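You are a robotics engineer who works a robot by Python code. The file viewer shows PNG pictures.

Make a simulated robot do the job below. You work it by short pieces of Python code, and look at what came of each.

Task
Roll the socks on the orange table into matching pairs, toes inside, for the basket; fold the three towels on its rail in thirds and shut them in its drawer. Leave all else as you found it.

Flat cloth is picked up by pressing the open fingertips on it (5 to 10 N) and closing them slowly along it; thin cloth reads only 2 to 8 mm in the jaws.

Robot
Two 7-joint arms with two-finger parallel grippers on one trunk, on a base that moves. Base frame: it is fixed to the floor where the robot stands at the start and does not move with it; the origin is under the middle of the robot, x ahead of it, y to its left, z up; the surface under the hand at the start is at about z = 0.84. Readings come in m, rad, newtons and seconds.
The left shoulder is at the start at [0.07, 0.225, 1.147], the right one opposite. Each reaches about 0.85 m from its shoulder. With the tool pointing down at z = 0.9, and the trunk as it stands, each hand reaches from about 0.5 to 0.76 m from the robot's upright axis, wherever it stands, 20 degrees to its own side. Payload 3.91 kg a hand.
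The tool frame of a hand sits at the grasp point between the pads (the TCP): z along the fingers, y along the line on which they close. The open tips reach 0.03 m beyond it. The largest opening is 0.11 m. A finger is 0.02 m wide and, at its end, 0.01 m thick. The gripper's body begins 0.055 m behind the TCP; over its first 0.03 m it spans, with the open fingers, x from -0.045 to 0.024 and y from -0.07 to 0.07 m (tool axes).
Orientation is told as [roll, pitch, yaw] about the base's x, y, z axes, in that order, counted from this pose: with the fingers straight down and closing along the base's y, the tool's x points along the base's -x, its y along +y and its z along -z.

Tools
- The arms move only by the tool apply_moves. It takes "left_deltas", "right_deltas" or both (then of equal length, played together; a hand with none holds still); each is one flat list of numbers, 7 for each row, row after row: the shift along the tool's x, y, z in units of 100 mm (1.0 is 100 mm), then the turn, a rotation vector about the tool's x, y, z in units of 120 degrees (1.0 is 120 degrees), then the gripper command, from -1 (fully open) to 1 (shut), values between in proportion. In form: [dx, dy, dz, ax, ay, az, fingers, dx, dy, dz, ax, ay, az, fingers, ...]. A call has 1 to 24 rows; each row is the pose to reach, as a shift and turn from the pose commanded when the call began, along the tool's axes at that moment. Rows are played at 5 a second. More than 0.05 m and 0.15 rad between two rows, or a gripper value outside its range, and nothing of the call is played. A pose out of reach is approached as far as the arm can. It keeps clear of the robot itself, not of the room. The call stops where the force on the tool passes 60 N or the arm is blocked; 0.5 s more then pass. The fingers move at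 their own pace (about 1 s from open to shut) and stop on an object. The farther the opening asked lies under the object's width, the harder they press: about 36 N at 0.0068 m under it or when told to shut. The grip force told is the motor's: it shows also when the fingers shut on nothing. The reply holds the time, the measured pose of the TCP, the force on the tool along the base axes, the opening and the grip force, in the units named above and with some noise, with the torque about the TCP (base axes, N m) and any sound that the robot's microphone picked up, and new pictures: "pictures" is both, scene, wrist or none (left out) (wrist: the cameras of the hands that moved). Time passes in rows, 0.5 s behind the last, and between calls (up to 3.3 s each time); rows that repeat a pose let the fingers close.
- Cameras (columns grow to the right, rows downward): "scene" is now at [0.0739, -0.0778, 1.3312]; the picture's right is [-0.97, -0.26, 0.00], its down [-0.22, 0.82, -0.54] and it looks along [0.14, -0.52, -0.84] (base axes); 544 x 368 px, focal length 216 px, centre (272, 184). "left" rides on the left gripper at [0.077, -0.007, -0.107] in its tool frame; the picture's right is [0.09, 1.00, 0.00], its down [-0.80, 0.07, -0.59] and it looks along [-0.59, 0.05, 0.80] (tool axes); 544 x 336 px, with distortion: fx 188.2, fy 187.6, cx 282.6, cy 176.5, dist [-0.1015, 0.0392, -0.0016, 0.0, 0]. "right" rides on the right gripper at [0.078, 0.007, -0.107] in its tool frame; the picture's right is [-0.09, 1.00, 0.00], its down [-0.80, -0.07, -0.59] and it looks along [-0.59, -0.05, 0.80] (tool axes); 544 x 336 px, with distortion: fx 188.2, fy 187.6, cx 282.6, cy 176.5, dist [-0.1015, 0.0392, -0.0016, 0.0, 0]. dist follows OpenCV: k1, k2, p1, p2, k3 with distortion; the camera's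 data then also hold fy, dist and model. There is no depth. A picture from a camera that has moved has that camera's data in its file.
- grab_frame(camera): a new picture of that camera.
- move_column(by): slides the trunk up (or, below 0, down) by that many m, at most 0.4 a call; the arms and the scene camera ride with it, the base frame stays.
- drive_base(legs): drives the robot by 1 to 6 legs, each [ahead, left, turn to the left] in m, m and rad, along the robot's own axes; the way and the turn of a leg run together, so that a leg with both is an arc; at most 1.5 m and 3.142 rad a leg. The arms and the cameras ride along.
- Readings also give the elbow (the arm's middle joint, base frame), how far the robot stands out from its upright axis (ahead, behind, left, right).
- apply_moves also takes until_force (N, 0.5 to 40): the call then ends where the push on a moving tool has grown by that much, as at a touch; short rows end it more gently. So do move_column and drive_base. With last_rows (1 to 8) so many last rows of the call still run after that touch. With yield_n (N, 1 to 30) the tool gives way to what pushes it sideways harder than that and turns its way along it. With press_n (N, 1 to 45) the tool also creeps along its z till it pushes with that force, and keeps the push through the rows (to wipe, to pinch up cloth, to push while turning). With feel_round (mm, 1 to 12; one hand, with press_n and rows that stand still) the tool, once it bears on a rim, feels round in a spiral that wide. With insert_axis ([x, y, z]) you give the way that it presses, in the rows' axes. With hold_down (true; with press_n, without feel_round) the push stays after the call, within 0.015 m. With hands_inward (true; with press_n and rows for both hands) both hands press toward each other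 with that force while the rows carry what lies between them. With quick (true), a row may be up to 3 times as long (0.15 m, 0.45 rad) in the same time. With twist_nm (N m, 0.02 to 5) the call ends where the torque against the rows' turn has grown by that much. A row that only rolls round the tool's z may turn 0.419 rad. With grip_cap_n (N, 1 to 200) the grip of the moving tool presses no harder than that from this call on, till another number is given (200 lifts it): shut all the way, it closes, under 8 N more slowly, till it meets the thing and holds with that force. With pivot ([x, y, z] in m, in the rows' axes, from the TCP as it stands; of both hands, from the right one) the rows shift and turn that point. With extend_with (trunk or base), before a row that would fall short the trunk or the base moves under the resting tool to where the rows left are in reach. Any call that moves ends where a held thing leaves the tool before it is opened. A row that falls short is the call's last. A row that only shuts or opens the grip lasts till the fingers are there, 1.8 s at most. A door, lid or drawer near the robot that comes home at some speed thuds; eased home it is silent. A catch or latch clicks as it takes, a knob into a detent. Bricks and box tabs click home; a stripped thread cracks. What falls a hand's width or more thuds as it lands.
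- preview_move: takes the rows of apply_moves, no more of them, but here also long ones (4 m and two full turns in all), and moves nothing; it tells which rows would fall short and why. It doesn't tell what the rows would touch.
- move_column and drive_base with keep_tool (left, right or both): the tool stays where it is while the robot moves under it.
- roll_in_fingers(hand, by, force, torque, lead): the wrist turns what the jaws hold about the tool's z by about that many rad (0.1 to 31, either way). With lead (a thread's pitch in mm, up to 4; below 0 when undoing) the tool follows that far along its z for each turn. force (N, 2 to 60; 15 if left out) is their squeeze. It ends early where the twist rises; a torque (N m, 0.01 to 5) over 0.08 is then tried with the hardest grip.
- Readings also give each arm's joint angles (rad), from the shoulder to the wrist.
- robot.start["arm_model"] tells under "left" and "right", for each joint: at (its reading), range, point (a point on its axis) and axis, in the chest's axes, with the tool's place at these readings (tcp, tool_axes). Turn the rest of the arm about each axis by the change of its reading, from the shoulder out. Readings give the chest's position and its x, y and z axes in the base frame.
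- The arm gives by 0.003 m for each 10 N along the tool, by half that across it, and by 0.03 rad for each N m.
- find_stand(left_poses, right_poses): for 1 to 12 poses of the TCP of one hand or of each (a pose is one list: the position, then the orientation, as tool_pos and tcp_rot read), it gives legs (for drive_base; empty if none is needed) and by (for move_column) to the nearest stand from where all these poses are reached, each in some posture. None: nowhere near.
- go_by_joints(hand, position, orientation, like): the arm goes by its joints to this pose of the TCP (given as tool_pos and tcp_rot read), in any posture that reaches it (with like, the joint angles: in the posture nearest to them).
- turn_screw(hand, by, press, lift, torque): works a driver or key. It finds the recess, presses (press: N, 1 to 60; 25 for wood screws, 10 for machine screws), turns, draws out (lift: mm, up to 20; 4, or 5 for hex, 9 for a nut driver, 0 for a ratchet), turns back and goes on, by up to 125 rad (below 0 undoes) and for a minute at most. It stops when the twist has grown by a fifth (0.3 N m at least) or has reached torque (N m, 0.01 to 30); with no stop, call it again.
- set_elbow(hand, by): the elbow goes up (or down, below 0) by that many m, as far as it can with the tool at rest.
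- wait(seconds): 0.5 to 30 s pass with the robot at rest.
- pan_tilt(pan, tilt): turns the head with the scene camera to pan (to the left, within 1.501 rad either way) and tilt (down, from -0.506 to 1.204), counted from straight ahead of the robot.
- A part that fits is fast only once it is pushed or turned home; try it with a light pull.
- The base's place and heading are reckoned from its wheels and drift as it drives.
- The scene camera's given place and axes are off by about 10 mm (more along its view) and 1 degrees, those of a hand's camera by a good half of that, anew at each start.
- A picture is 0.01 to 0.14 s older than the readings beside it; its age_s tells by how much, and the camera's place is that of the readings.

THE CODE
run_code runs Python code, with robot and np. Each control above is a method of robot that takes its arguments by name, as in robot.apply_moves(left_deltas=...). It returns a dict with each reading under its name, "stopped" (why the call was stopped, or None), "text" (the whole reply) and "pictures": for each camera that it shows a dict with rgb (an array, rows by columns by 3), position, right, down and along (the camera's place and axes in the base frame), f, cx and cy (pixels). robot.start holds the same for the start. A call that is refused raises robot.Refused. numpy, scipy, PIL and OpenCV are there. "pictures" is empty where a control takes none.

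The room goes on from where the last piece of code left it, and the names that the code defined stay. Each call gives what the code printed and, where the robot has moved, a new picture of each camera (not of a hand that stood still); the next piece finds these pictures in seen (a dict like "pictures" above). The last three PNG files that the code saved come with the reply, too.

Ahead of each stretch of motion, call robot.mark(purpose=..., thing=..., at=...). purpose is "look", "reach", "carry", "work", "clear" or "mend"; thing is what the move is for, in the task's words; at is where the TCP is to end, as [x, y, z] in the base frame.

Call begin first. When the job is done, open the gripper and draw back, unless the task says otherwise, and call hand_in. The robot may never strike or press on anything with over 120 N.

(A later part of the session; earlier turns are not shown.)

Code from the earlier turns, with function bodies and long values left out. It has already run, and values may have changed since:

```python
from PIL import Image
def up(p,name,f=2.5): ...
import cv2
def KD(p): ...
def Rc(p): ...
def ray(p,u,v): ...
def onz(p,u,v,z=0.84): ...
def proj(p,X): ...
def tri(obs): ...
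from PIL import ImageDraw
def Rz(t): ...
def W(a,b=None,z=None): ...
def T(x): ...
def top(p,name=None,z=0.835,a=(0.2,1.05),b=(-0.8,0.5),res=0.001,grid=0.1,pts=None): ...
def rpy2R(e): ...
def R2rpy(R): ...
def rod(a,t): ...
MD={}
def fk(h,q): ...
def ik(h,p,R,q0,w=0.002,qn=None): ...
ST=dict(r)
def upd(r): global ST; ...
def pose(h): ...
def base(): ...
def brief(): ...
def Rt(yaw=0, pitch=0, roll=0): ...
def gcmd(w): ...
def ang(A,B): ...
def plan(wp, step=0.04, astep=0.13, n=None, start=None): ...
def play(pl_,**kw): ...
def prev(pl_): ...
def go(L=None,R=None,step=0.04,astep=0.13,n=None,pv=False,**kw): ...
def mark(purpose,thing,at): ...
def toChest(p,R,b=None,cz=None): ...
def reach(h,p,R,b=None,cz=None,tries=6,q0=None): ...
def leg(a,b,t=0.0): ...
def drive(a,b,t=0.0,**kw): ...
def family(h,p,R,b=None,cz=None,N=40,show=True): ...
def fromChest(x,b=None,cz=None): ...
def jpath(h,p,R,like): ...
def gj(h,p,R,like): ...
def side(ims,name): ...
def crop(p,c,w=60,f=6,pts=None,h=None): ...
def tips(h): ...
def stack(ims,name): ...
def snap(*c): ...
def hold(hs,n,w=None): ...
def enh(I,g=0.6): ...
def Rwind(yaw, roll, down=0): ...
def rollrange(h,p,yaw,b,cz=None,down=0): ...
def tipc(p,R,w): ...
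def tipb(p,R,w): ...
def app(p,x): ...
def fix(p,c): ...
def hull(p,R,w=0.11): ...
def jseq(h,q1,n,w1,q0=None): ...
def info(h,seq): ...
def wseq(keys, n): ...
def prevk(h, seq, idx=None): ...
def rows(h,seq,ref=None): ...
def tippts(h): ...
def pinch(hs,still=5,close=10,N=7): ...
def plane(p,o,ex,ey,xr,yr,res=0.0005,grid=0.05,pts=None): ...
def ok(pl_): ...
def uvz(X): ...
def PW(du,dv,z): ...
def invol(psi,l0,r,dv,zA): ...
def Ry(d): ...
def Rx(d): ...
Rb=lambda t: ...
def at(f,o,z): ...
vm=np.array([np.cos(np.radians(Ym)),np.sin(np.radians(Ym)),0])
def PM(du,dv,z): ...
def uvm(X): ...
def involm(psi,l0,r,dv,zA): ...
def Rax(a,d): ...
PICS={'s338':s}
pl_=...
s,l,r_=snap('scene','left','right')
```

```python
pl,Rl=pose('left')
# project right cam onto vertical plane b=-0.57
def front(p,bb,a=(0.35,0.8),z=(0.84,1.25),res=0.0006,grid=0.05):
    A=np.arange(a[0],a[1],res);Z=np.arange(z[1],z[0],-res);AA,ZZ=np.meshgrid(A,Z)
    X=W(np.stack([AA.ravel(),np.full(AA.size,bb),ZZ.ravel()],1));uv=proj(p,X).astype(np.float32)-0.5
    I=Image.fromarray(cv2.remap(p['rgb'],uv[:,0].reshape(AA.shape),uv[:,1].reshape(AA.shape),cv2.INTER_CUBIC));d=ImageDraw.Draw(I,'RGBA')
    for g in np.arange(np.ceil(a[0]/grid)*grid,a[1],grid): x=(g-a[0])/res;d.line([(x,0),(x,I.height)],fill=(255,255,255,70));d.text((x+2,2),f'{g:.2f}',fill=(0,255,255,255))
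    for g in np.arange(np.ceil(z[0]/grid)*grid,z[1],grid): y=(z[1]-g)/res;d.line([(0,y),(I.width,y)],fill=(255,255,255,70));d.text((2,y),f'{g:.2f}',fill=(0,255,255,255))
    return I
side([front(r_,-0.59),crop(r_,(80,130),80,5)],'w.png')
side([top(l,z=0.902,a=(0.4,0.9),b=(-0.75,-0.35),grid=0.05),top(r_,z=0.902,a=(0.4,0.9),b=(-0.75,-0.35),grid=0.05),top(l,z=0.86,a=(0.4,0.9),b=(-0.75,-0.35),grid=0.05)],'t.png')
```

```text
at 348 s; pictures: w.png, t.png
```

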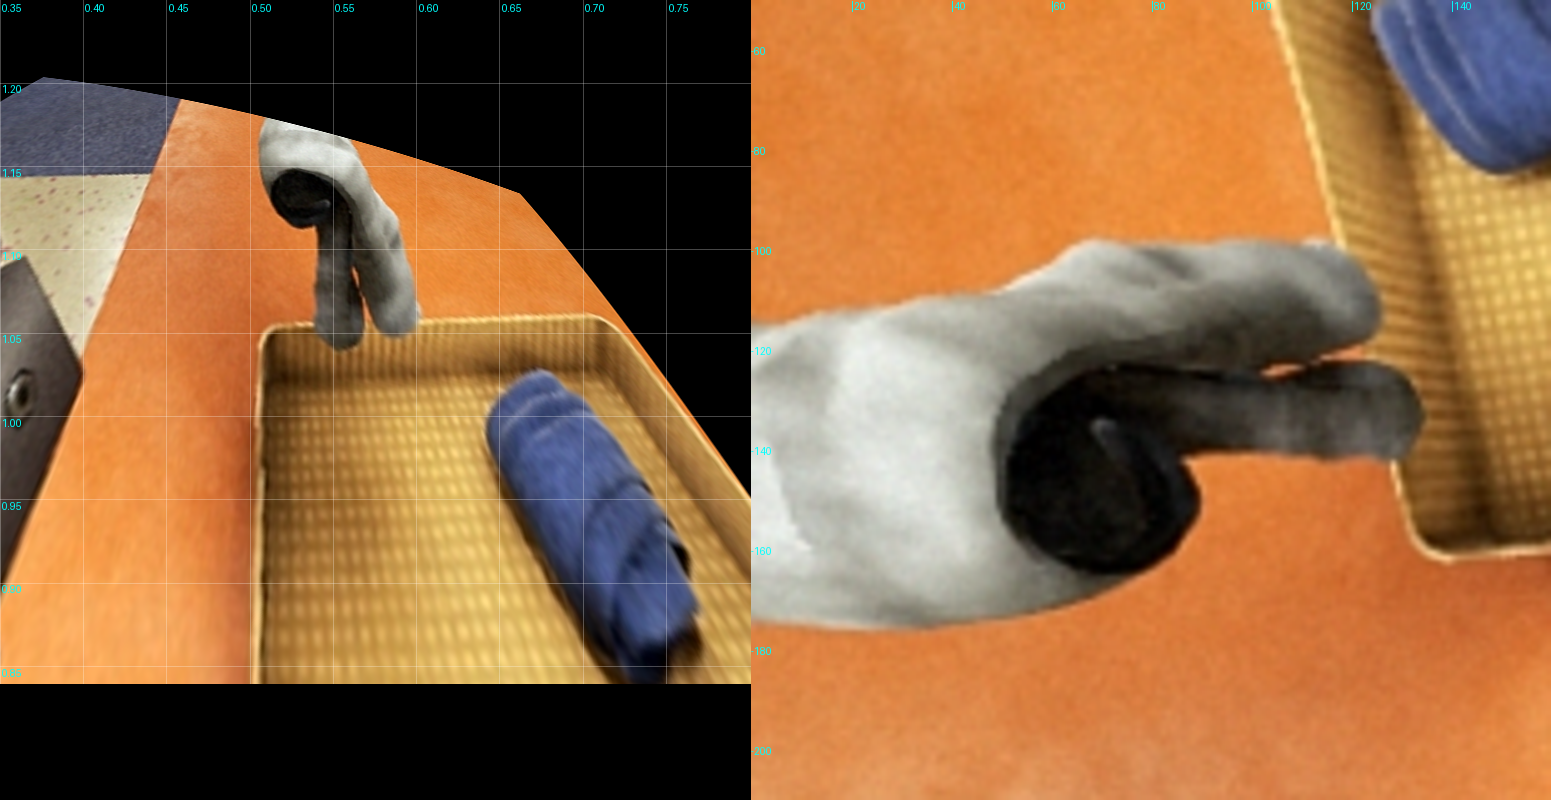

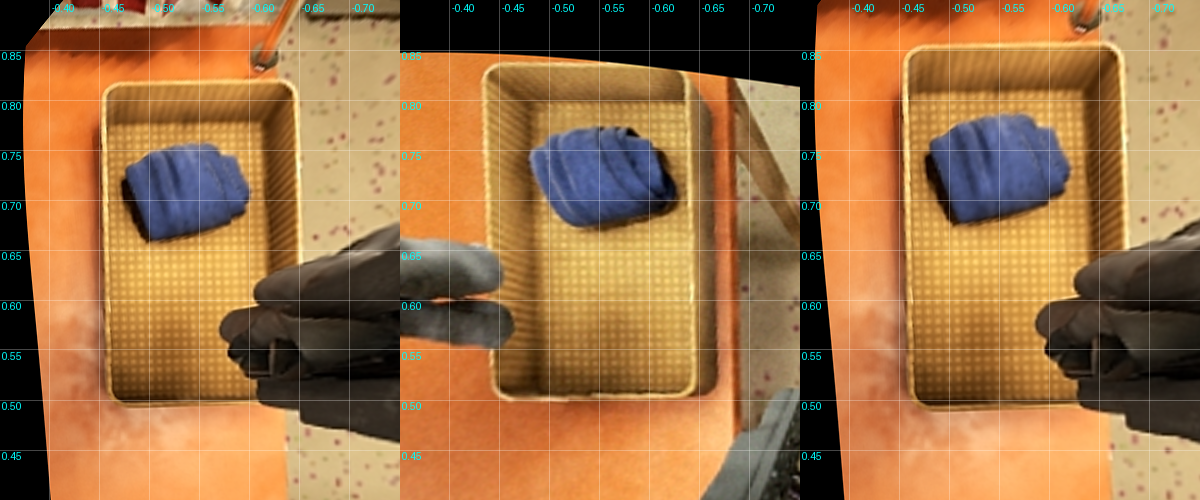

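```python
B=-0.506
pl_=plan({'left':[((0.522,B,1.00),Ry(-5)@Rt(270),0.0),((0.53,B,0.953),Ry(-12)@Rt(270),0.0),((0.58,B,0.915),Ry(-25)@Rt(270),0.0),((0.622,B,0.889),Ry(-40)@Rt(270),0.0)]},n=[5,3,4,5])
info('left',pl_['left'])
for x in pl_['left'][5:]:
    H=hull(x[0],x[1],0.014)[12:20]; print(np.round(x[0],3), np.round(H[np.argmin(H[:,2])],3))
if ok(pl_):
    mark('carry','grey socks',(0.622,B,0.889)); play(pl_); brief()
s,l,r_=snap('scene','left','right')
side([crop(s,(280,220),50,7),crop(r_,(170,110),70,5)],'w.png')
```

```text
left 17 max step 0.032 max turn 0.057 lowest 0.86
[ 0.523 -0.506  0.982] [ 0.447 -0.551  1.028]
[ 0.526 -0.506  0.966] [ 0.448 -0.551  1.009]
[ 0.53  -0.506  0.953] [ 0.45  -0.551  0.992]
[ 0.538 -0.506  0.942] [ 0.456 -0.551  0.976]
[ 0.552 -0.506  0.931] [ 0.468 -0.551  0.961]
[ 0.567 -0.506  0.923] [ 0.482 -0.551  0.948]
[ 0.58  -0.506  0.915] [ 0.493 -0.551  0.935]
[ 0.59  -0.506  0.908] [ 0.502 -0.551  0.924]
[ 0.599 -0.506  0.902] [ 0.511 -0.551  0.913]
[ 0.608 -0.506  0.897] [ 0.519 -0.551  0.903]
[ 0.615 -0.506  0.892] [ 0.526 -0.551  0.894]
[ 0.622 -0.506  0.889] [ 0.533 -0.551  0.886]
t 352.4 stopped None base [-0.0043 -0.5202  0.002 ] chest z 1.3932
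left [ 0.6222 -0.5076  0.8889] rpy [ 39.8   0.  -90.1] F [ 0.2 -0.7 -3.2] open 0.0135 grip 12.6 q [1.251, 0.002, -2.203, 0.958, -0.513, -0.543, 0.993] elb [ 0.35 -0.31  1.29]
right [ 0.4908 -0.8399  1.1912] rpy [ -0.2  25.2 179.7] F [ 0.9 -2.4 -1.4] open 0.0505 grip 0.0 q [1.916, 1.323, -1.808, 2.073, -1.29, -0.182, -0.838] elb [ 0.16 -1.03  1.42]
  >> left joints allow a turn about the tool's z of: [4.363, -4.189]
at 353 s; pictures: scene, left, w.png
```

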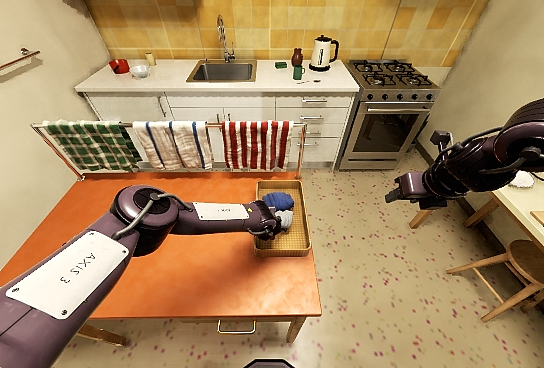

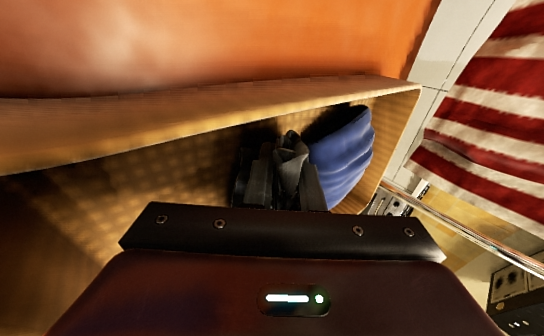

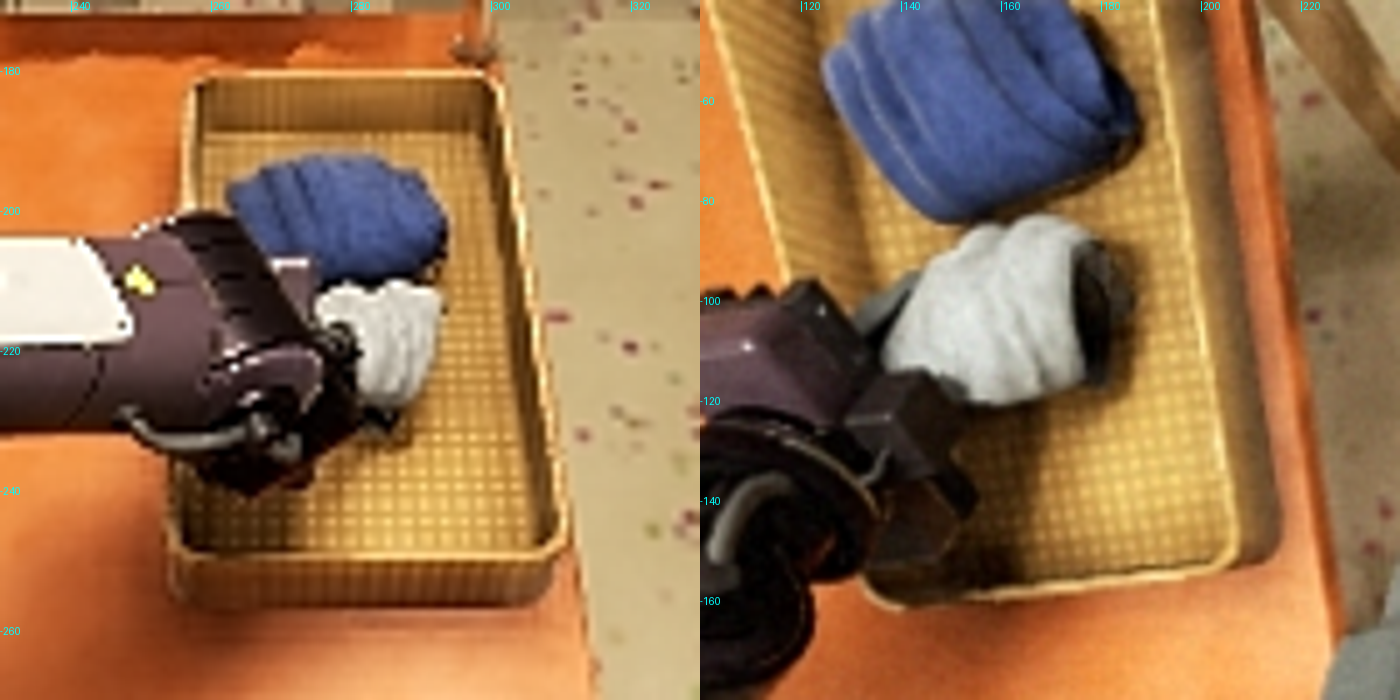

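```python
PICS['c']=[s,l,r_]
p,R=pose('left')
pl_=plan({'left':[(p+[0,0,0.001],R,0.02),(p+[0,0,0.004],R,0.04),(p+[-0.002,0.002,0.008],R,0.044),(p+[-0.015,0.01,0.05],Ry(-36)@Rt(270),0.044),((0.56,-0.44,1.05),Ry(-25)@Rt(255),0.05)]},n=[2,3,2,3,4])
info('left',pl_['left'])
if ok(pl_):
    mark('clear','grey socks',(0.56,-0.44,1.05)); play(pl_,grip_cap_n=200); brief()
s,l,r_=snap('scene','left','right');PICS['d']=[s,l,r_]
side([crop(s,(280,220),50,7),crop(r_,(170,110),70,5)],'w.png')
```

```text
left 14 max step 0.042 max turn 0.081 lowest 0.851
t 365.4 stopped None base [-0.0043 -0.5201  0.002 ] chest z 1.3938
left [ 0.5591 -0.4401  1.0499] rpy [  24.3    6.4 -103.8] F [-0.5  1.8 -1.9] open 0.049 grip 0.0 q [1.691, 0.372, -2.058, 1.627, -0.977, -0.328, 0.963] elb [ 0.35 -0.2   1.42]
right [ 0.4909 -0.8402  1.1909] rpy [ -0.2  25.2 179.7] F [ 1.7 -2.3 -1.6] open 0.0505 grip 0.1 q [1.915, 1.325, -1.81, 2.07, -1.285, -0.182, -0.841] elb [ 0.16 -1.03  1.42]
  >> left joints allow a turn about the tool's z of: [4.189, -2.269]
at 366 s; pictures: scene, left, w.png
```

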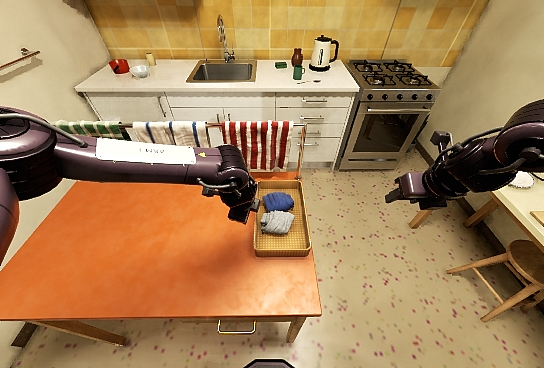

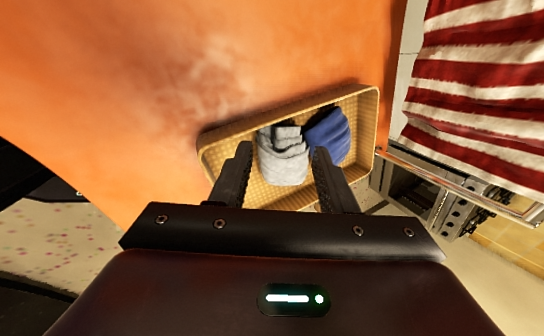

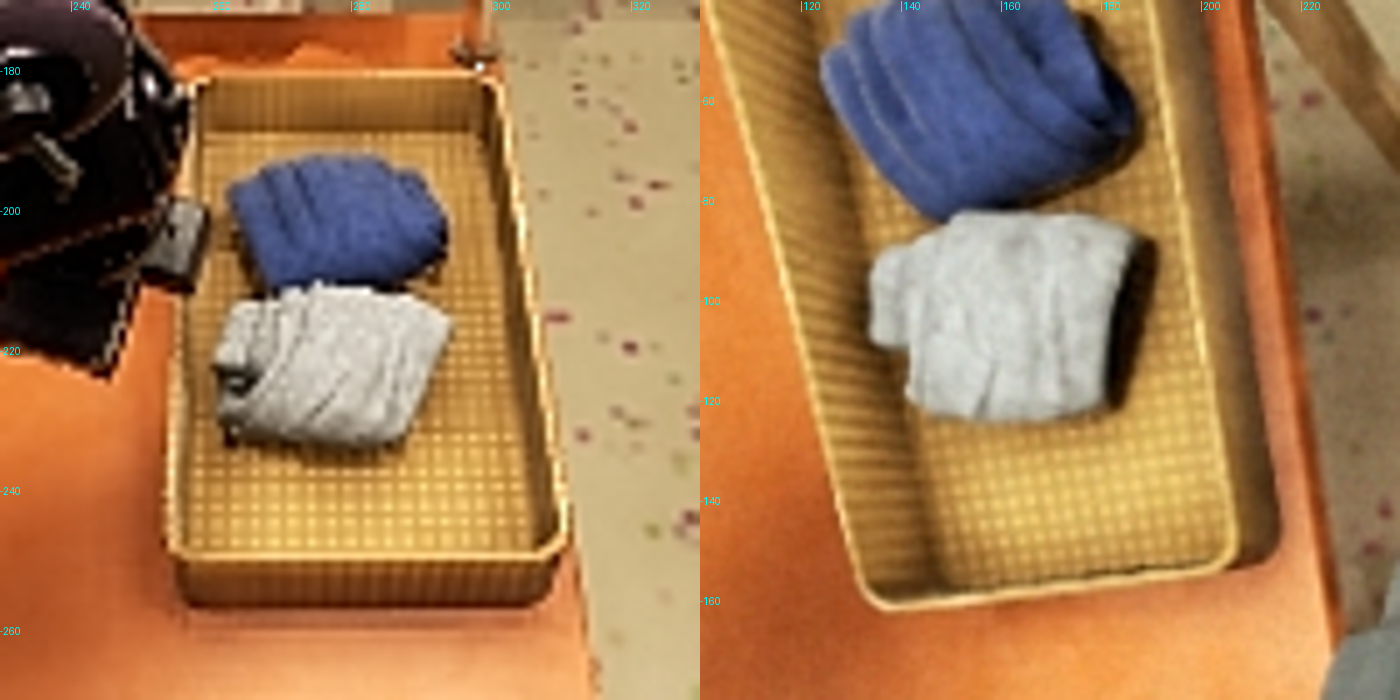

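```python
def frontA(p,aa,b=(-0.75,0.45),z=(0.80,1.25),res=0.0008,grid=0.05):
    Bv=np.arange(b[1],b[0],-res);Z=np.arange(z[1],z[0],-res);BB,ZZ=np.meshgrid(Bv,Z)
    X=W(np.stack([np.full(BB.size,aa),BB.ravel(),ZZ.ravel()],1));uv=proj(p,X).astype(np.float32)-0.5
    I=Image.fromarray(cv2.remap(p['rgb'],uv[:,0].reshape(BB.shape),uv[:,1].reshape(BB.shape),cv2.INTER_CUBIC));d=ImageDraw.Draw(I,'RGBA')
    if grid:
      for g in np.arange(np.ceil(b[0]/grid)*grid,b[1],grid): x=(b[1]-g)/res;d.line([(x,0),(x,I.height)],fill=(255,255,255,70));d.text((x+2,2),f'{g:.2f}',fill=(0,255,255,255))
      for g in np.arange(np.ceil(z[0]/grid)*grid,z[1],grid): y=(z[1]-g)/res;d.line([(0,y),(I.width,y)],fill=(255,255,255,70));d.text((2,y),f'{g:.2f}',fill=(0,255,255,255))
    return I
stack([frontA(PICS['s338'],0.89),frontA(PICS['c'][0],0.89)],'f.png')
side([crop(PICS['d'][1],(464,110),80,5,h=110),crop(PICS['b'][1],(480,130),64,5,h=110)],'w.png')
side([crop(PICS['c'][0],(235,330),80,6,h=35)],'d.png')
```

```text
at 366 s; pictures: f.png, w.png, d.png
```

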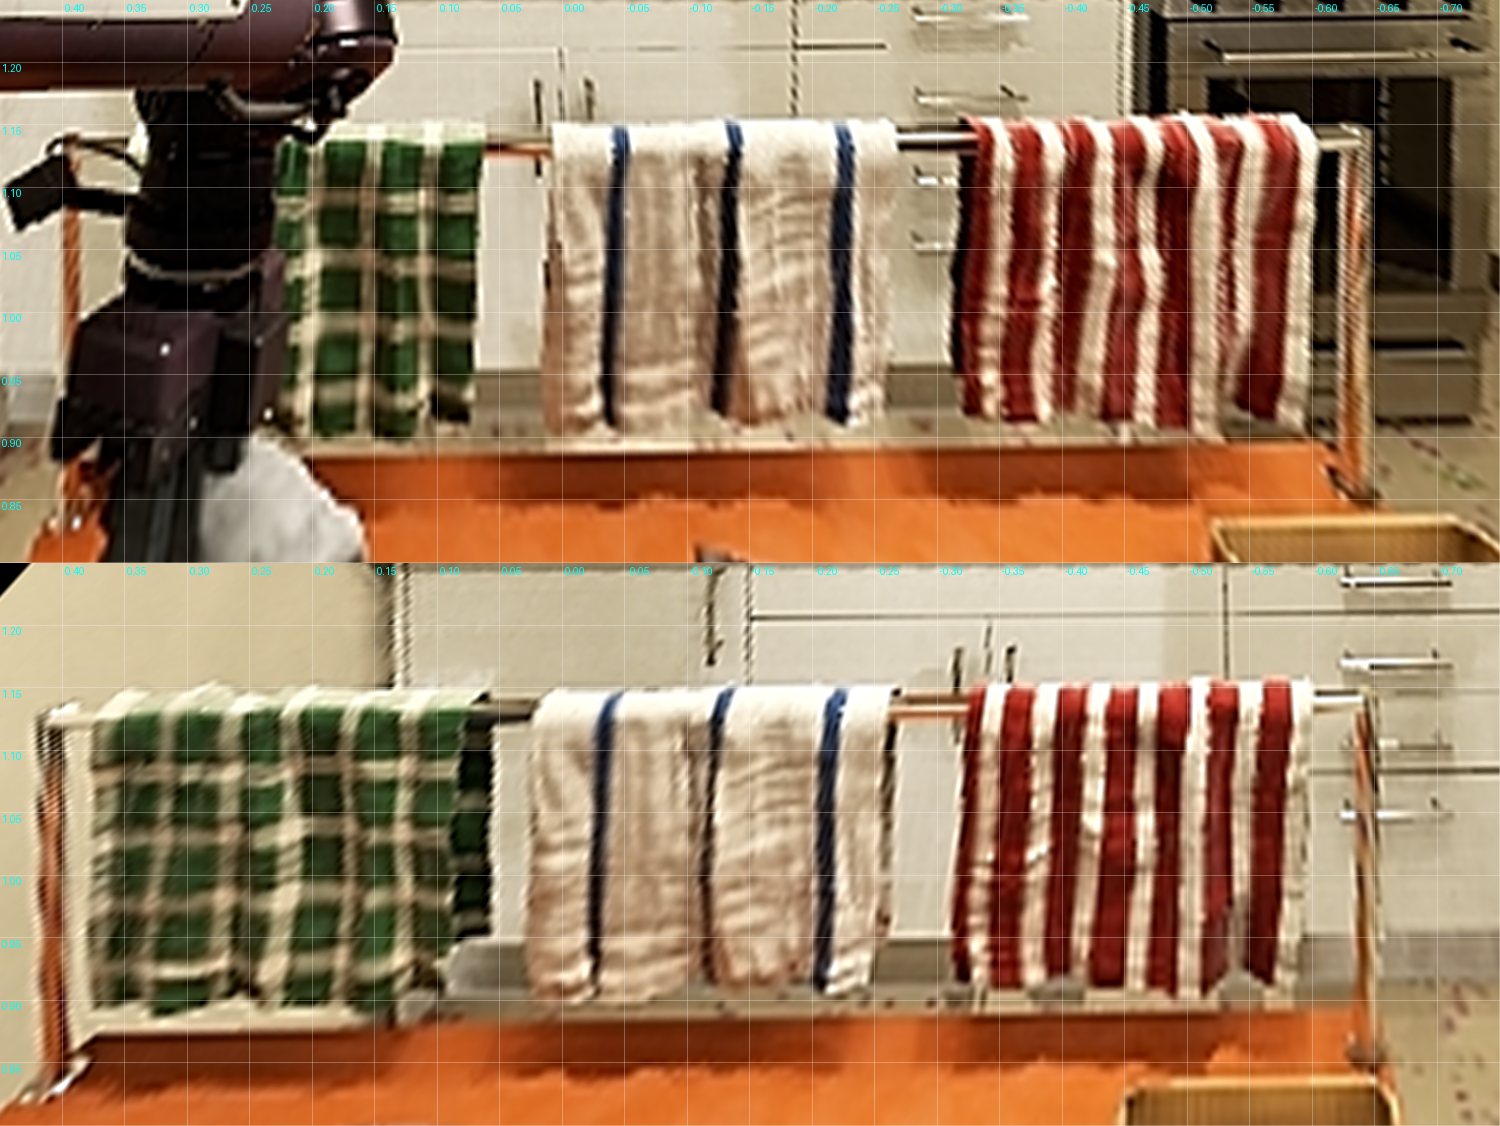

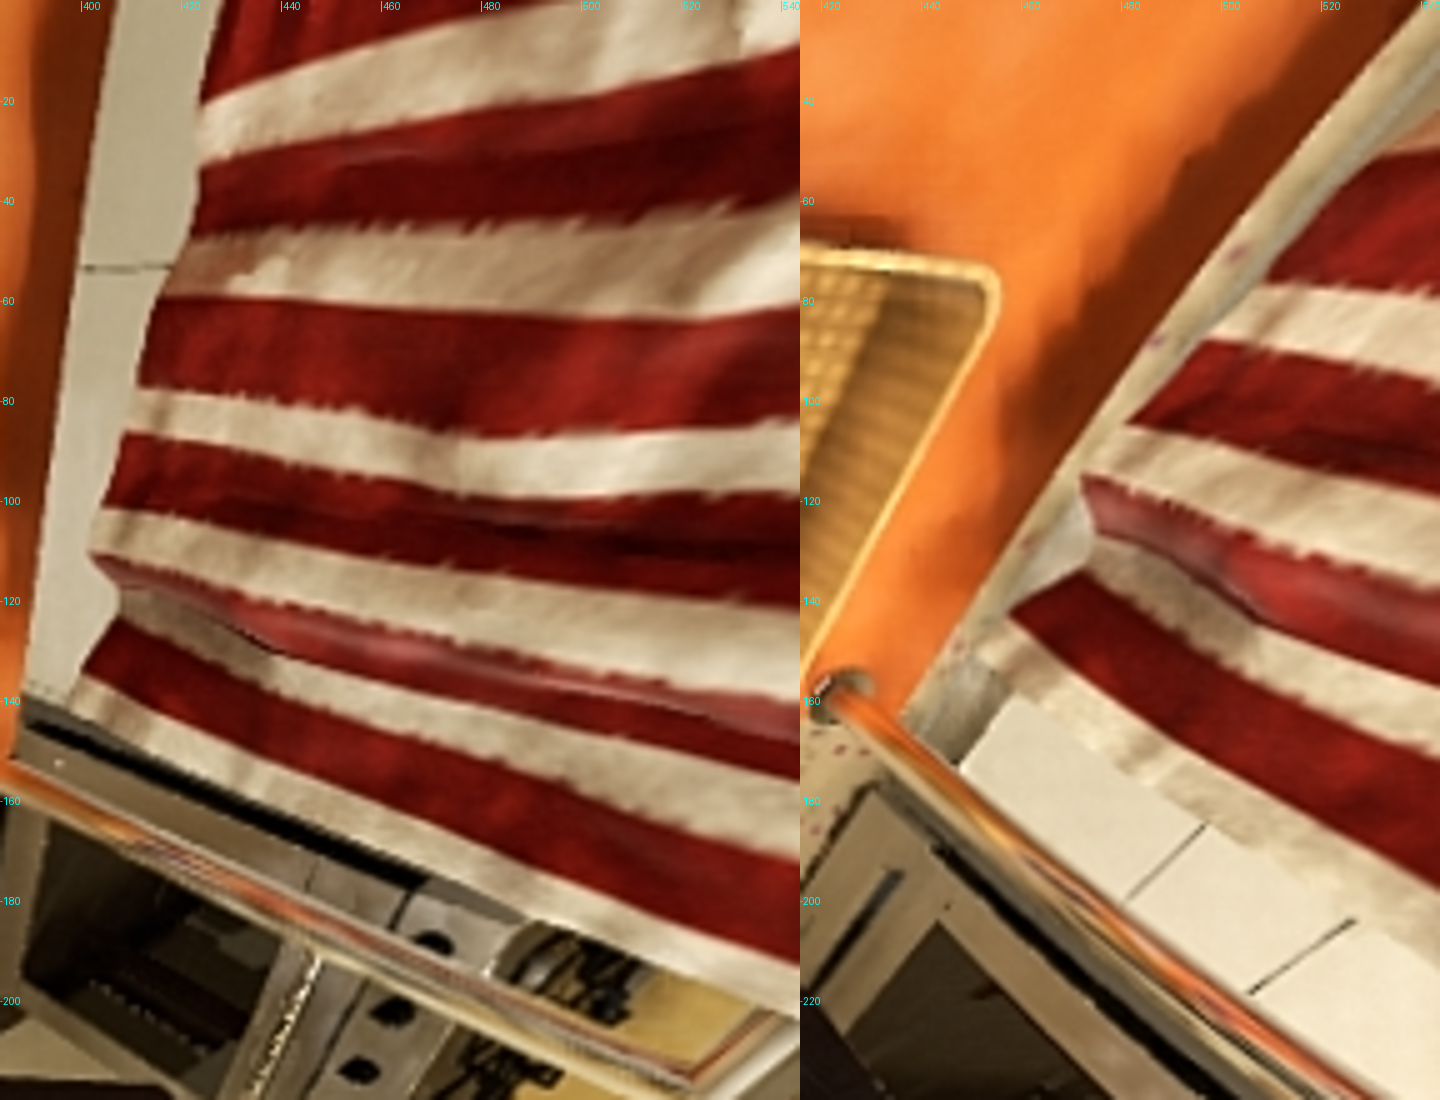

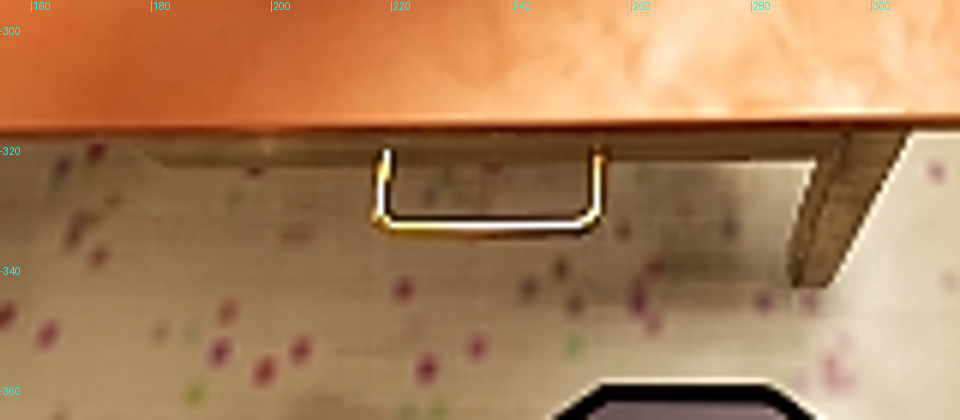

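```python
sc=PICS['c'][0]
stack([crop(sc,(262,150),52,9,h=40),crop(sc,(120,150),100,6,h=40)],'f.png')
side([crop(PICS['d'][1],(464,170),80,6,h=70),crop(PICS['b'][1],(460,160),50,7,h=50)],'w.png')
for k,v in PICS.items():
    for p in (v if isinstance(v,list) else [v]): print(k,np.round(T(p['position']),3))
```

```text
s338 [0.166 0.1   1.581]
a [0.164 0.098 1.581]
a [ 0.524 -0.226  1.321]
b [ 0.156 -0.52   1.581]
b [ 0.523 -0.441  1.237]
b [ 0.515 -0.846  1.321]
c [ 0.156 -0.521  1.581]
c [ 0.548 -0.429  0.966]
c [ 0.515 -0.845  1.321]
d [ 0.156 -0.521  1.582]
d [ 0.527 -0.364  1.152]
d [ 0.516 -0.846  1.321]
at 366 s; pictures: f.png, w.png
```

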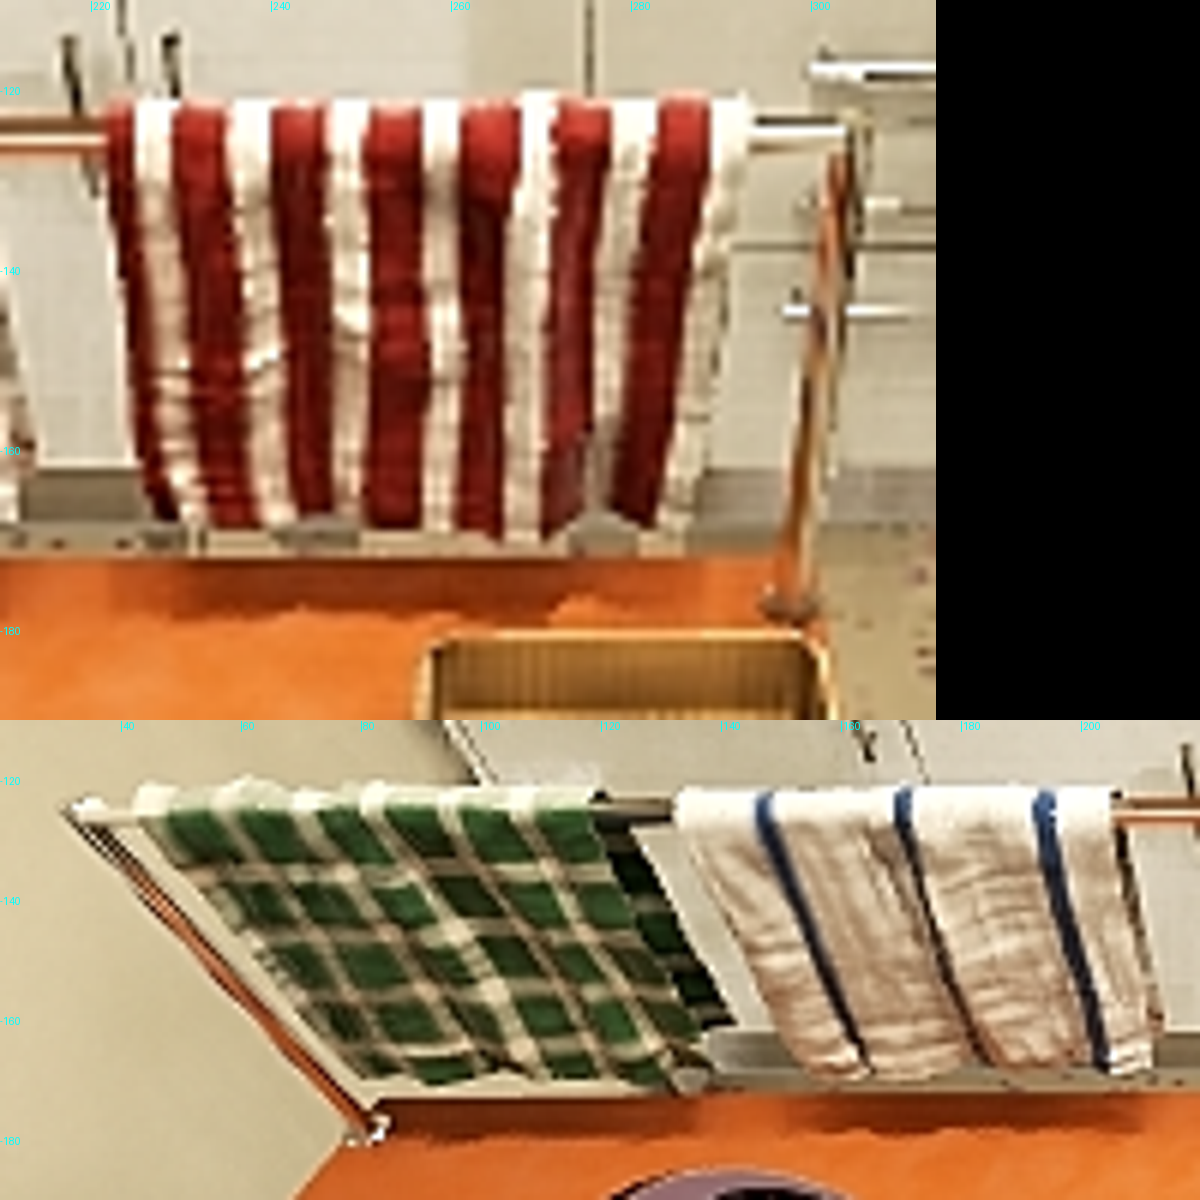

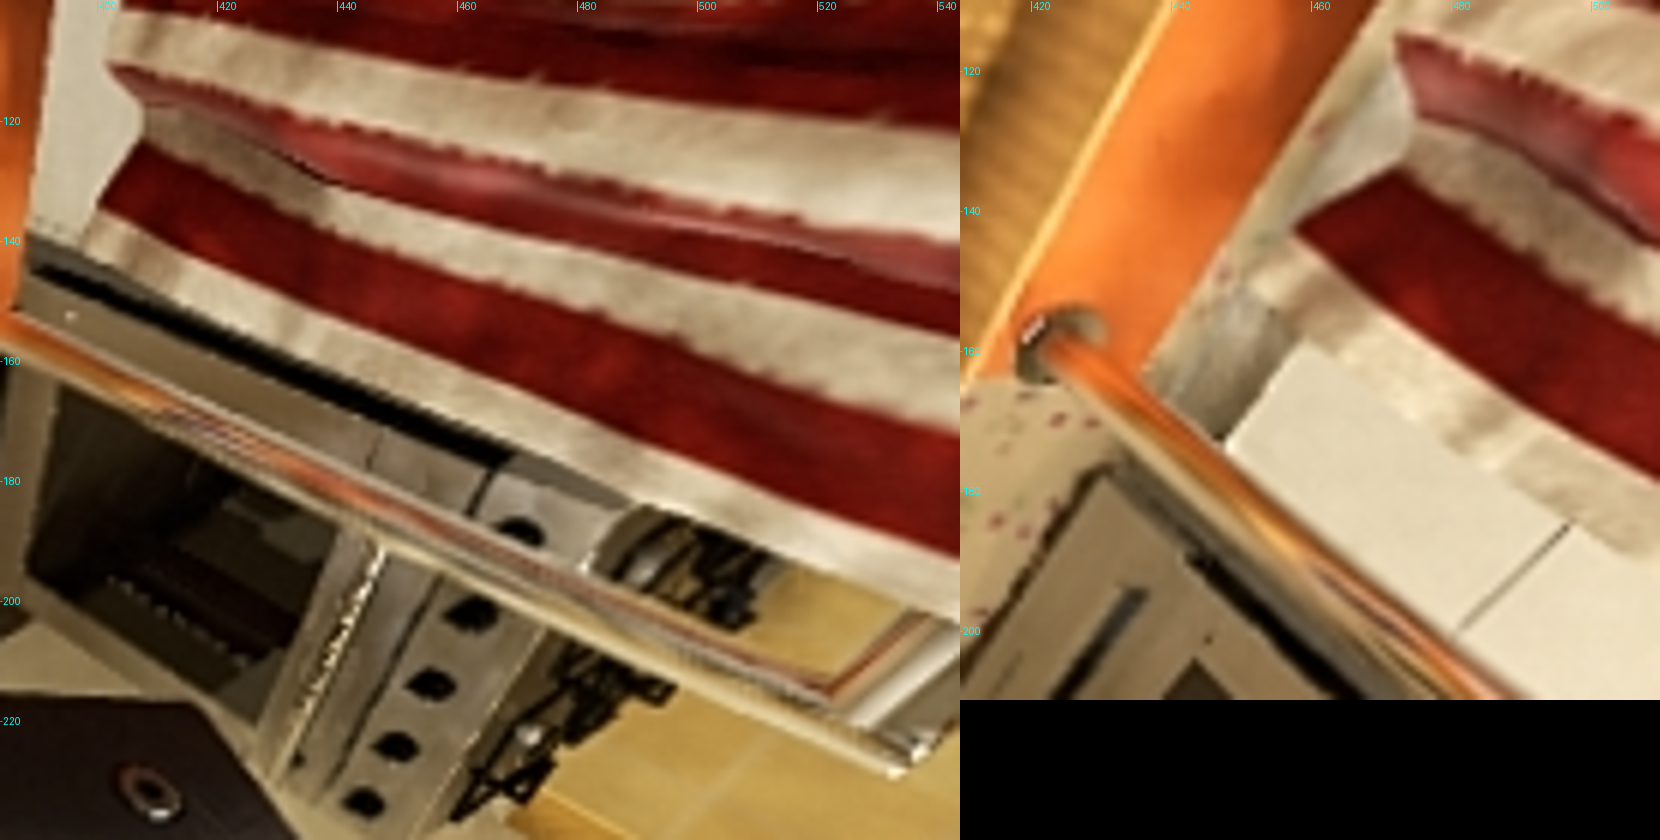

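```python
ld,lb,lc=PICS['d'][1],PICS['b'][1],PICS['c'][1]
def tt(name,obs):
    X,e=tri(obs);print(name,np.round(T(X),3),[x.tolist() for x in e]);return T(X)
tt('post top',[(sc,304,124.5),(ld,529,221.5)])
tt('post foot',[(sc,297.7,176.5),(lb,424,158.5)])
tt('red stripe hem R',[(sc,282.5,168.5),(ld,400,134),(lb,457.5,142.5)])
tt('red stripe2 hem',[(sc,270.3,169.7),(ld,401.7,110.5),(lb,472,114.5)])
tt('corner',[(sc,286,168),(ld,396.5,141.5),(lb,451,151)])
print(T(onz(sc,297.7,177,0.845)),T(onz(sc,80.5,178,0.845)),T(onz(sc,200,171.5,0.842)))
Image.fromarray(lc['rgb']).resize((1088,672),Image.BICUBIC).save('w.png')
stack([crop(PICS['s338'],(410,335),80,6,h=30),crop(PICS['a'][0],(410,335),80,6,h=30)],'d.png')
Image.fromarray(PICS['a'][1]['rgb']).resize((1088,672),Image.BICUBIC).save('r.png')
```

```text
post top [ 0.905 -0.644  1.131] [[0.4, 0.5], [3.2, -0.2]]
post foot [ 0.905 -0.644  0.842] [[-0.2, 1.0], [1.8, 1.0]]
red stripe hem R [ 0.893 -0.568  0.906] [[0.1, 0.9], [0.8, -0.3], [1.4, 0.7]]
red stripe2 hem [ 0.881 -0.512  0.908] [[0.0, 1.0], [0.8, -0.4], [2.0, 0.8]]
corner [ 0.891 -0.586  0.906] [[0.4, 1.7], [2.5, -0.2], [1.7, -0.0]]
[ 0.9056 -0.6447  0.845 ] [0.8851 0.4024 0.845 ] [ 0.9415 -0.1591  0.842 ]
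at 366 s; pictures: w.png, d.png, r.png
```

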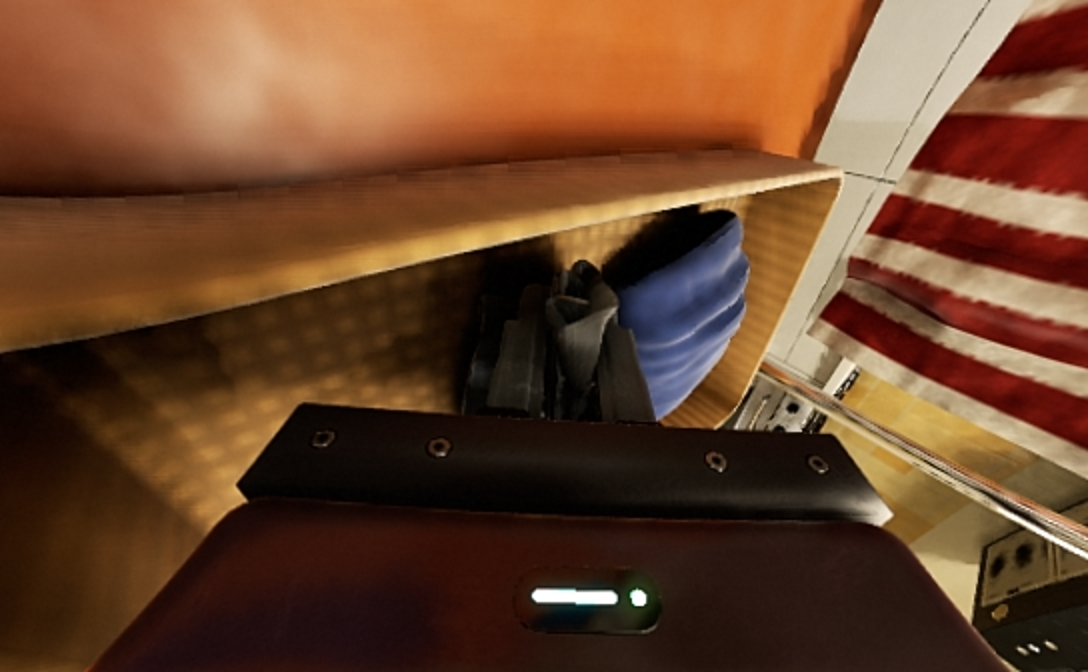

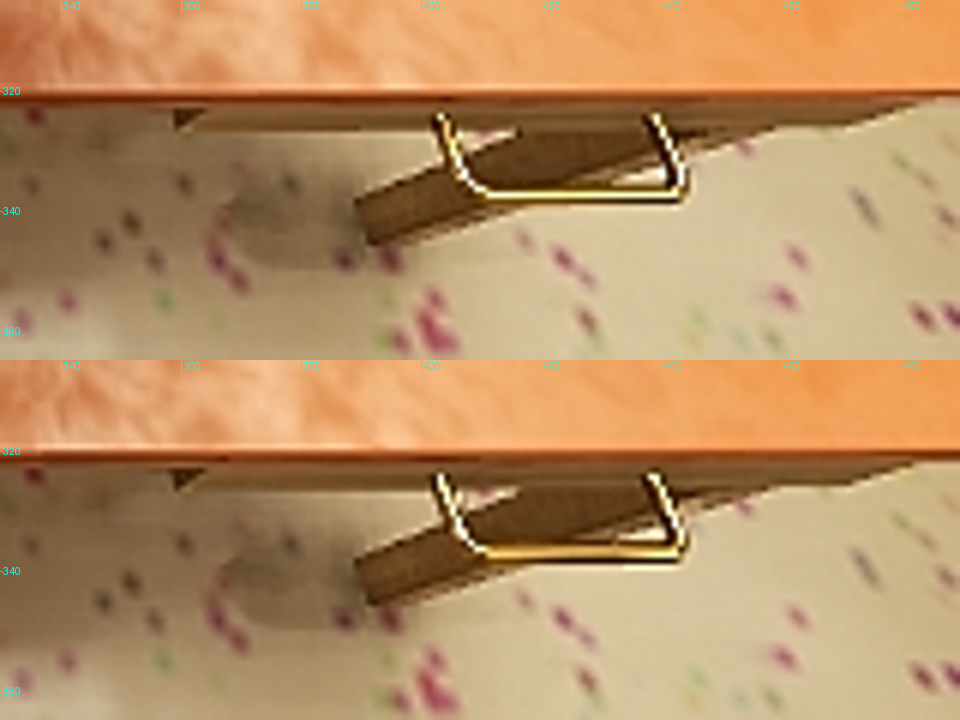

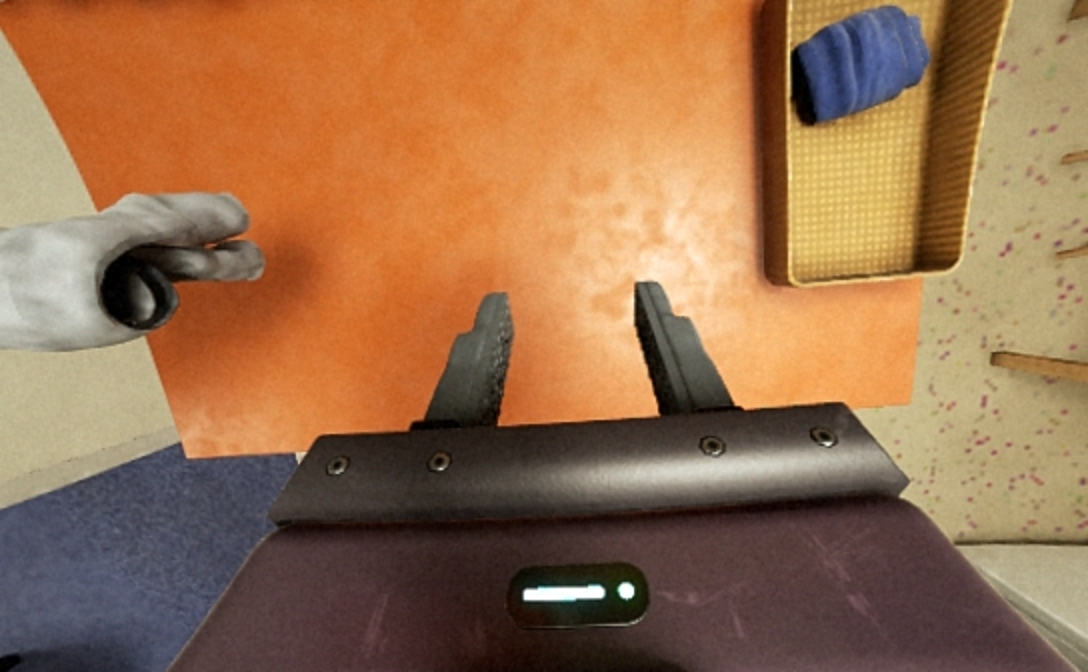

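```python
s3=PICS['s338']
tt('handle L root',[(s3,401.5,324),(sc,219.3,320)])
tt('handle R root',[(s3,437,324),(sc,254.7,319.7)])
tt('handle L corner',[(s3,407.5,337),(sc,218.3,332)])
tt('handle R corner',[(s3,443,337),(sc,254.5,331.5)])
tt('front L bottom',[(s3,360.5,326.5),(sc,182,322.5)])
tt('front R bottom',[(s3,469,326),(sc,290.5,321.5)])
print(T(onz(sc,306,314.5,0.842)),T(onz(sc,160,316,0.842)),T(onz(s3,400,319.7,0.842)))
for h in ['left','right']: print(h,np.round(MD[h]['rg'],2).tolist())
print(ST['text'])
```

```text
handle L root [ 0.328 -0.344  0.725] [[0.1, 0.6], [0.1, -0.6]]
handle R root [ 0.329 -0.465  0.725] [[0.1, 0.5], [0.0, -0.4]]
handle L corner [ 0.292 -0.347  0.729] [[0.1, 0.2], [0.0, -0.2]]
handle R corner [ 0.294 -0.467  0.725] [[0.0, 0.0], [0.0, -0.0]]
front L bottom [ 0.323 -0.211  0.702] [[0.1, 0.5], [0.1, -0.5]]
front R bottom [ 0.329 -0.59   0.701] [[0.1, 0.3], [-0.0, -0.3]]
[ 0.3192 -0.6261  0.842 ] [ 0.3115 -0.1896  0.842 ] [ 0.3178 -0.2836  0.842 ]
left [[-1.15, 2.97], [-0.4, 2.57], [-2.57, 2.57], [0.03, 2.51], [-1.47, 1.47], [-2.01, 2.01], [-3.0, 3.0]]
right [[-1.15, 2.97], [-0.4, 2.57], [-2.57, 2.57], [0.03, 2.51], [-1.47, 1.47], [-2.01, 2.01], [-3.0, 3.0]]
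clock: 365.4
left_tool_pos: [0.3652, -0.6107, 1.0499]
left_tcp_rot: [0.424, 0.112, -2.176]
left_force: [0.2, 1.8, -1.9]
left_ft_torque: [-0.14, -0.13, -0.3]
left_opening: 0.049
left_grip_force: 0.0
left_joint angles: [1.691, 0.372, -2.058, 1.627, -0.977, -0.328, 0.963]
left_elbow: [0.259, -0.31, 1.419]
right_tool_pos: [0.1586, -0.9601, 1.1909]
right_tcp_rot: [-0.003, 0.44, 2.772]
right_force: [0.8, -2.8, -1.6]
right_ft_torque: [0.36, -0.04, 0.22]
right_opening: 0.0505
right_grip_force: 0.1
right_joint angles: [1.915, 1.325, -1.81, 2.07, -1.285, -0.182, -0.841]
right_elbow: [-0.219, -1.015, 1.421]
left joints allow a turn about the tool's z of: [4.189, -2.269]
trunk travel left (down, up): [-0.888, 0.052]
robot x, y, heading: [-0.1897, -0.4843, -0.363]
stands out: [0.61, 0.26, 0.39, 0.58]
chest position: [-0.1809, -0.4843, 1.3938]
chest axes: [[0.9348, -0.3553, -0.004], [0.3553, 0.9348, 0.0013], [0.0033, -0.0026, 1.0]]
head pan, tilt: [0.0, 0.801]
at 366 s; pictures: none, as the robot has not moved
```

```python
SG={'right':1,'left':-1}
def tkeys(h,K,bc):  # K rows: a, half-span, z, heading, roll, down, opening
    s=SG[h];return [(np.array([k[0],(bc if len(k)<8 else k[7])-s*k[1],k[2]]),s*k[3],s*k[4],k[5],k[6]) for k in K]
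def track(h,seq,b,cz,q0,every=1,show=True):
    q=np.array(q0);out=[]
    for i,(p,R,g) in enumerate(seq):
        pc,Rc_=toChest(p,R,np.array(b),cz);q,e=ik(h,pc,Rc_,q,w=0.0005);out.append((q,e))
        if show and (i%every==0 or i==len(seq)-1): print(i,np.round(p,3),np.round(q,2),round(float(e),4))
    return out
for cz in [1.1,1.2,1.28]:
    print('cz',cz);family('right',np.array([0.885,-0.125-0.125,0.925]),Rwind(40,0,15),b=np.array([0.10,-0.125,0]),cz=cz,N=25)
```

```text
cz 1.1
   [ 1.53  0.6  -1.91  1.08  0.1   0.22 -1.48] margin 0.65 elbow [ 0.32 -0.38 -0.02]
   [ 1.24  0.61 -1.3   1.06 -0.26  0.2  -1.91] margin 1.01 elbow [ 0.31 -0.38 -0.08]
   [ 1.07  0.53 -0.91  1.03 -0.49  0.11 -2.19] margin 0.93 elbow [ 0.31 -0.36 -0.12]
   [ 0.95  0.4  -0.55  0.99 -0.68 -0.02 -2.47] margin 0.79 elbow [ 0.31 -0.33 -0.15]
   [ 0.88 -0.11  0.49  0.91 -0.9  -0.7   2.97] margin 0.29 elbow [ 0.31 -0.2  -0.17]
   [ 1.66 -0.37  2.06  0.94  0.81 -0.92  0.42] margin 0.03 elbow [ 0.35 -0.13  0.02]
   [ 1.8  -0.16  2.54  0.91  0.91 -0.59 -0.02] margin 0.03 elbow [ 0.36 -0.19  0.05]
cz 1.2
   [ 1.37  0.45 -2.1   0.82  0.38  0.25 -1.36] margin 0.46 elbow [ 0.34 -0.34 -0.06]
   [ 1.13  0.5  -1.42  0.86 -0.06  0.31 -1.93] margin 0.82 elbow [ 0.32 -0.35 -0.11]
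   [ 0.98  0.44 -0.97  0.83 -0.35  0.26 -2.3 ] margin 0.79 elbow [ 0.31 -0.33 -0.14]
   [ 0.84  0.04  0.24  0.65 -0.84 -0.32  2.97] margin 0.44 elbow [ 0.3  -0.24 -0.18]
   [ 1.38 -0.37  1.91  0.81  0.41 -1.03  0.77] margin 0.03 elbow [ 0.35 -0.13 -0.06]
   [ 1.53 -0.1   2.54  0.67  0.8  -0.64  0.01] margin 0.03 elbow [ 0.37 -0.2  -0.03]
cz 1.28
   [ 1.08  0.15 -2.1   0.2   0.55  0.44 -1.23] margin 0.17 elbow [ 0.33 -0.25 -0.15]
   [ 1.03  0.29 -1.4   0.48  0.02  0.5  -1.99] margin 0.44 elbow [ 0.32 -0.29 -0.15]
   [ 0.99  0.27 -1.13  0.46 -0.2   0.49 -2.28] margin 0.42 elbow [ 0.32 -0.28 -0.15]
   [ 0.99 -0.02  1.13  0.15 -0.56 -0.62  1.94] margin 0.12 elbow [ 0.32 -0.24 -0.16]
   [ 1.12 -0.23  1.73  0.48 -0.03 -0.93  1.17] margin 0.17 elbow [ 0.33 -0.17 -0.13]
   [ 1.17 -0.2   1.9   0.46  0.17 -0.92  0.9 ] margin 0.20 elbow [ 0.34 -0.18 -0.12]
   [ 1.18  0.02  2.38  0.16  0.56 -0.62  0.31] margin 0.12 elbow [ 0.34 -0.24 -0.13]
at 366 s; pictures: none, as the robot has not moved
```

```python
K=[(0.885,0.125,0.925,40,0,15,0),(0.78,0.13,1.00,45,30,15,0),(0.69,0.13,1.18,55,85,10,0),(0.72,0.13,1.40,55,130,5,0),(0.78,0.13,1.31,55,150,5,0),(0.45,0.13,1.01,70,150,25,0),(0.56,0.13,0.98,70,210,38,0),(0.63,0.13,0.88,70,260,45,0)]
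seq=wseq(tkeys('right',K,-0.125),[5,8,7,4,12,8,7]);info('right',seq)
for cz in [1.2]:
    o=track('right',seq,(0.10,-0.125,0),cz,[1.37,0.45,-2.1,0.82,0.38,0.25,-1.36],every=2)
```

```text
right 51 max step 0.74 max turn 1.071 lowest 0.851
0 [ 0.861 -0.251  0.938] [ 1.43  0.56 -2.09  1.03  0.35  0.2  -1.32] 0.0
2 [ 0.816 -0.254  0.967] [ 1.51  0.74 -2.07  1.32  0.29  0.15 -1.21] 0.0
4 [ 0.78  -0.255  1.   ] [ 1.58  0.88 -2.04  1.53  0.2   0.13 -1.05] 0.0
6 [ 0.749 -0.255  1.038] [ 1.63  1.   -1.99  1.69  0.13  0.14 -0.85] 0.0
8 [ 0.72  -0.255  1.081] [ 1.69  1.11 -1.93  1.82  0.04  0.17 -0.61] 0.0
10 [ 0.698 -0.255  1.129] [ 1.75  1.18 -1.86  1.9  -0.06  0.21 -0.34] 0.0
12 [ 0.69  -0.255  1.18 ] [ 1.81  1.21 -1.78  1.91 -0.14  0.28 -0.05] 0.0
14 [ 0.693 -0.255  1.25 ] [ 1.9   1.18 -1.68  1.87 -0.25  0.31  0.27] 0.0
16 [ 0.701 -0.255  1.333] [ 1.98  1.1  -1.57  1.75 -0.37  0.38  0.58] 0.0
18 [ 0.713 -0.255  1.391] [ 2.03  1.01 -1.5   1.6  -0.45  0.43  0.82] 0.0
20 [ 0.733 -0.255  1.39 ] [ 1.99  0.96 -1.47  1.52 -0.45  0.44  0.98] 0.0
22 [ 0.772 -0.255  1.337] [ 1.85  0.92 -1.47  1.45 -0.37  0.45  1.07] 0.0
24 [ 0.774 -0.255  1.285] [ 1.76  0.94 -1.49  1.48 -0.34  0.46  1.1 ] 0.0
26 [ 0.728 -0.255  1.227] [ 1.7   1.08 -1.52  1.68 -0.32  0.43  1.06] 0.0
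28 [ 0.656 -0.255  1.165] [ 1.64  1.27 -1.57  1.96 -0.29  0.38  1.  ] 0.0
30 [ 0.574 -0.255  1.105] [ 1.57  1.48 -1.64  2.22 -0.27  0.34  0.89] 0.0
32 [ 0.502 -0.255  1.054] [ 1.48  1.65 -1.72  2.4  -0.27  0.33  0.74] 0.0
34 [ 0.456 -0.255  1.019] [ 1.71  1.75 -2.04  2.48 -0.37  0.32  0.59] 0.0001
36 [ 0.453 -0.255  1.005] [ 1.81  1.73 -2.13  2.47 -0.43  0.29  0.7 ] 0.0
38 [ 0.477 -0.255  0.997] [ 1.83  1.62 -2.12  2.4  -0.44  0.26  1.01] 0.0
40 [ 0.512 -0.255  0.992] [ 1.84  1.47 -2.1   2.29 -0.44  0.26  1.34] 0.0
42 [ 0.546 -0.255  0.985] [ 1.83  1.34 -2.07  2.18 -0.46  0.27  1.64] 0.0
44 [ 0.571 -0.255  0.972] [ 1.8   1.24 -2.05  2.08 -0.47  0.27  1.91] 0.0
46 [ 0.593 -0.255  0.949] [ 1.74  1.15 -2.04  1.98 -0.46  0.27  2.14] 0.0
48 [ 0.612 -0.255  0.917] [ 1.66  1.06 -2.03  1.86 -0.44  0.27  2.36] 0.0
50 [ 0.63  -0.255  0.88 ] [ 1.56  0.98 -2.    1.74 -0.42  0.27  2.57] 0.0
at 366 s; pictures: none, as the robot has not moved
```

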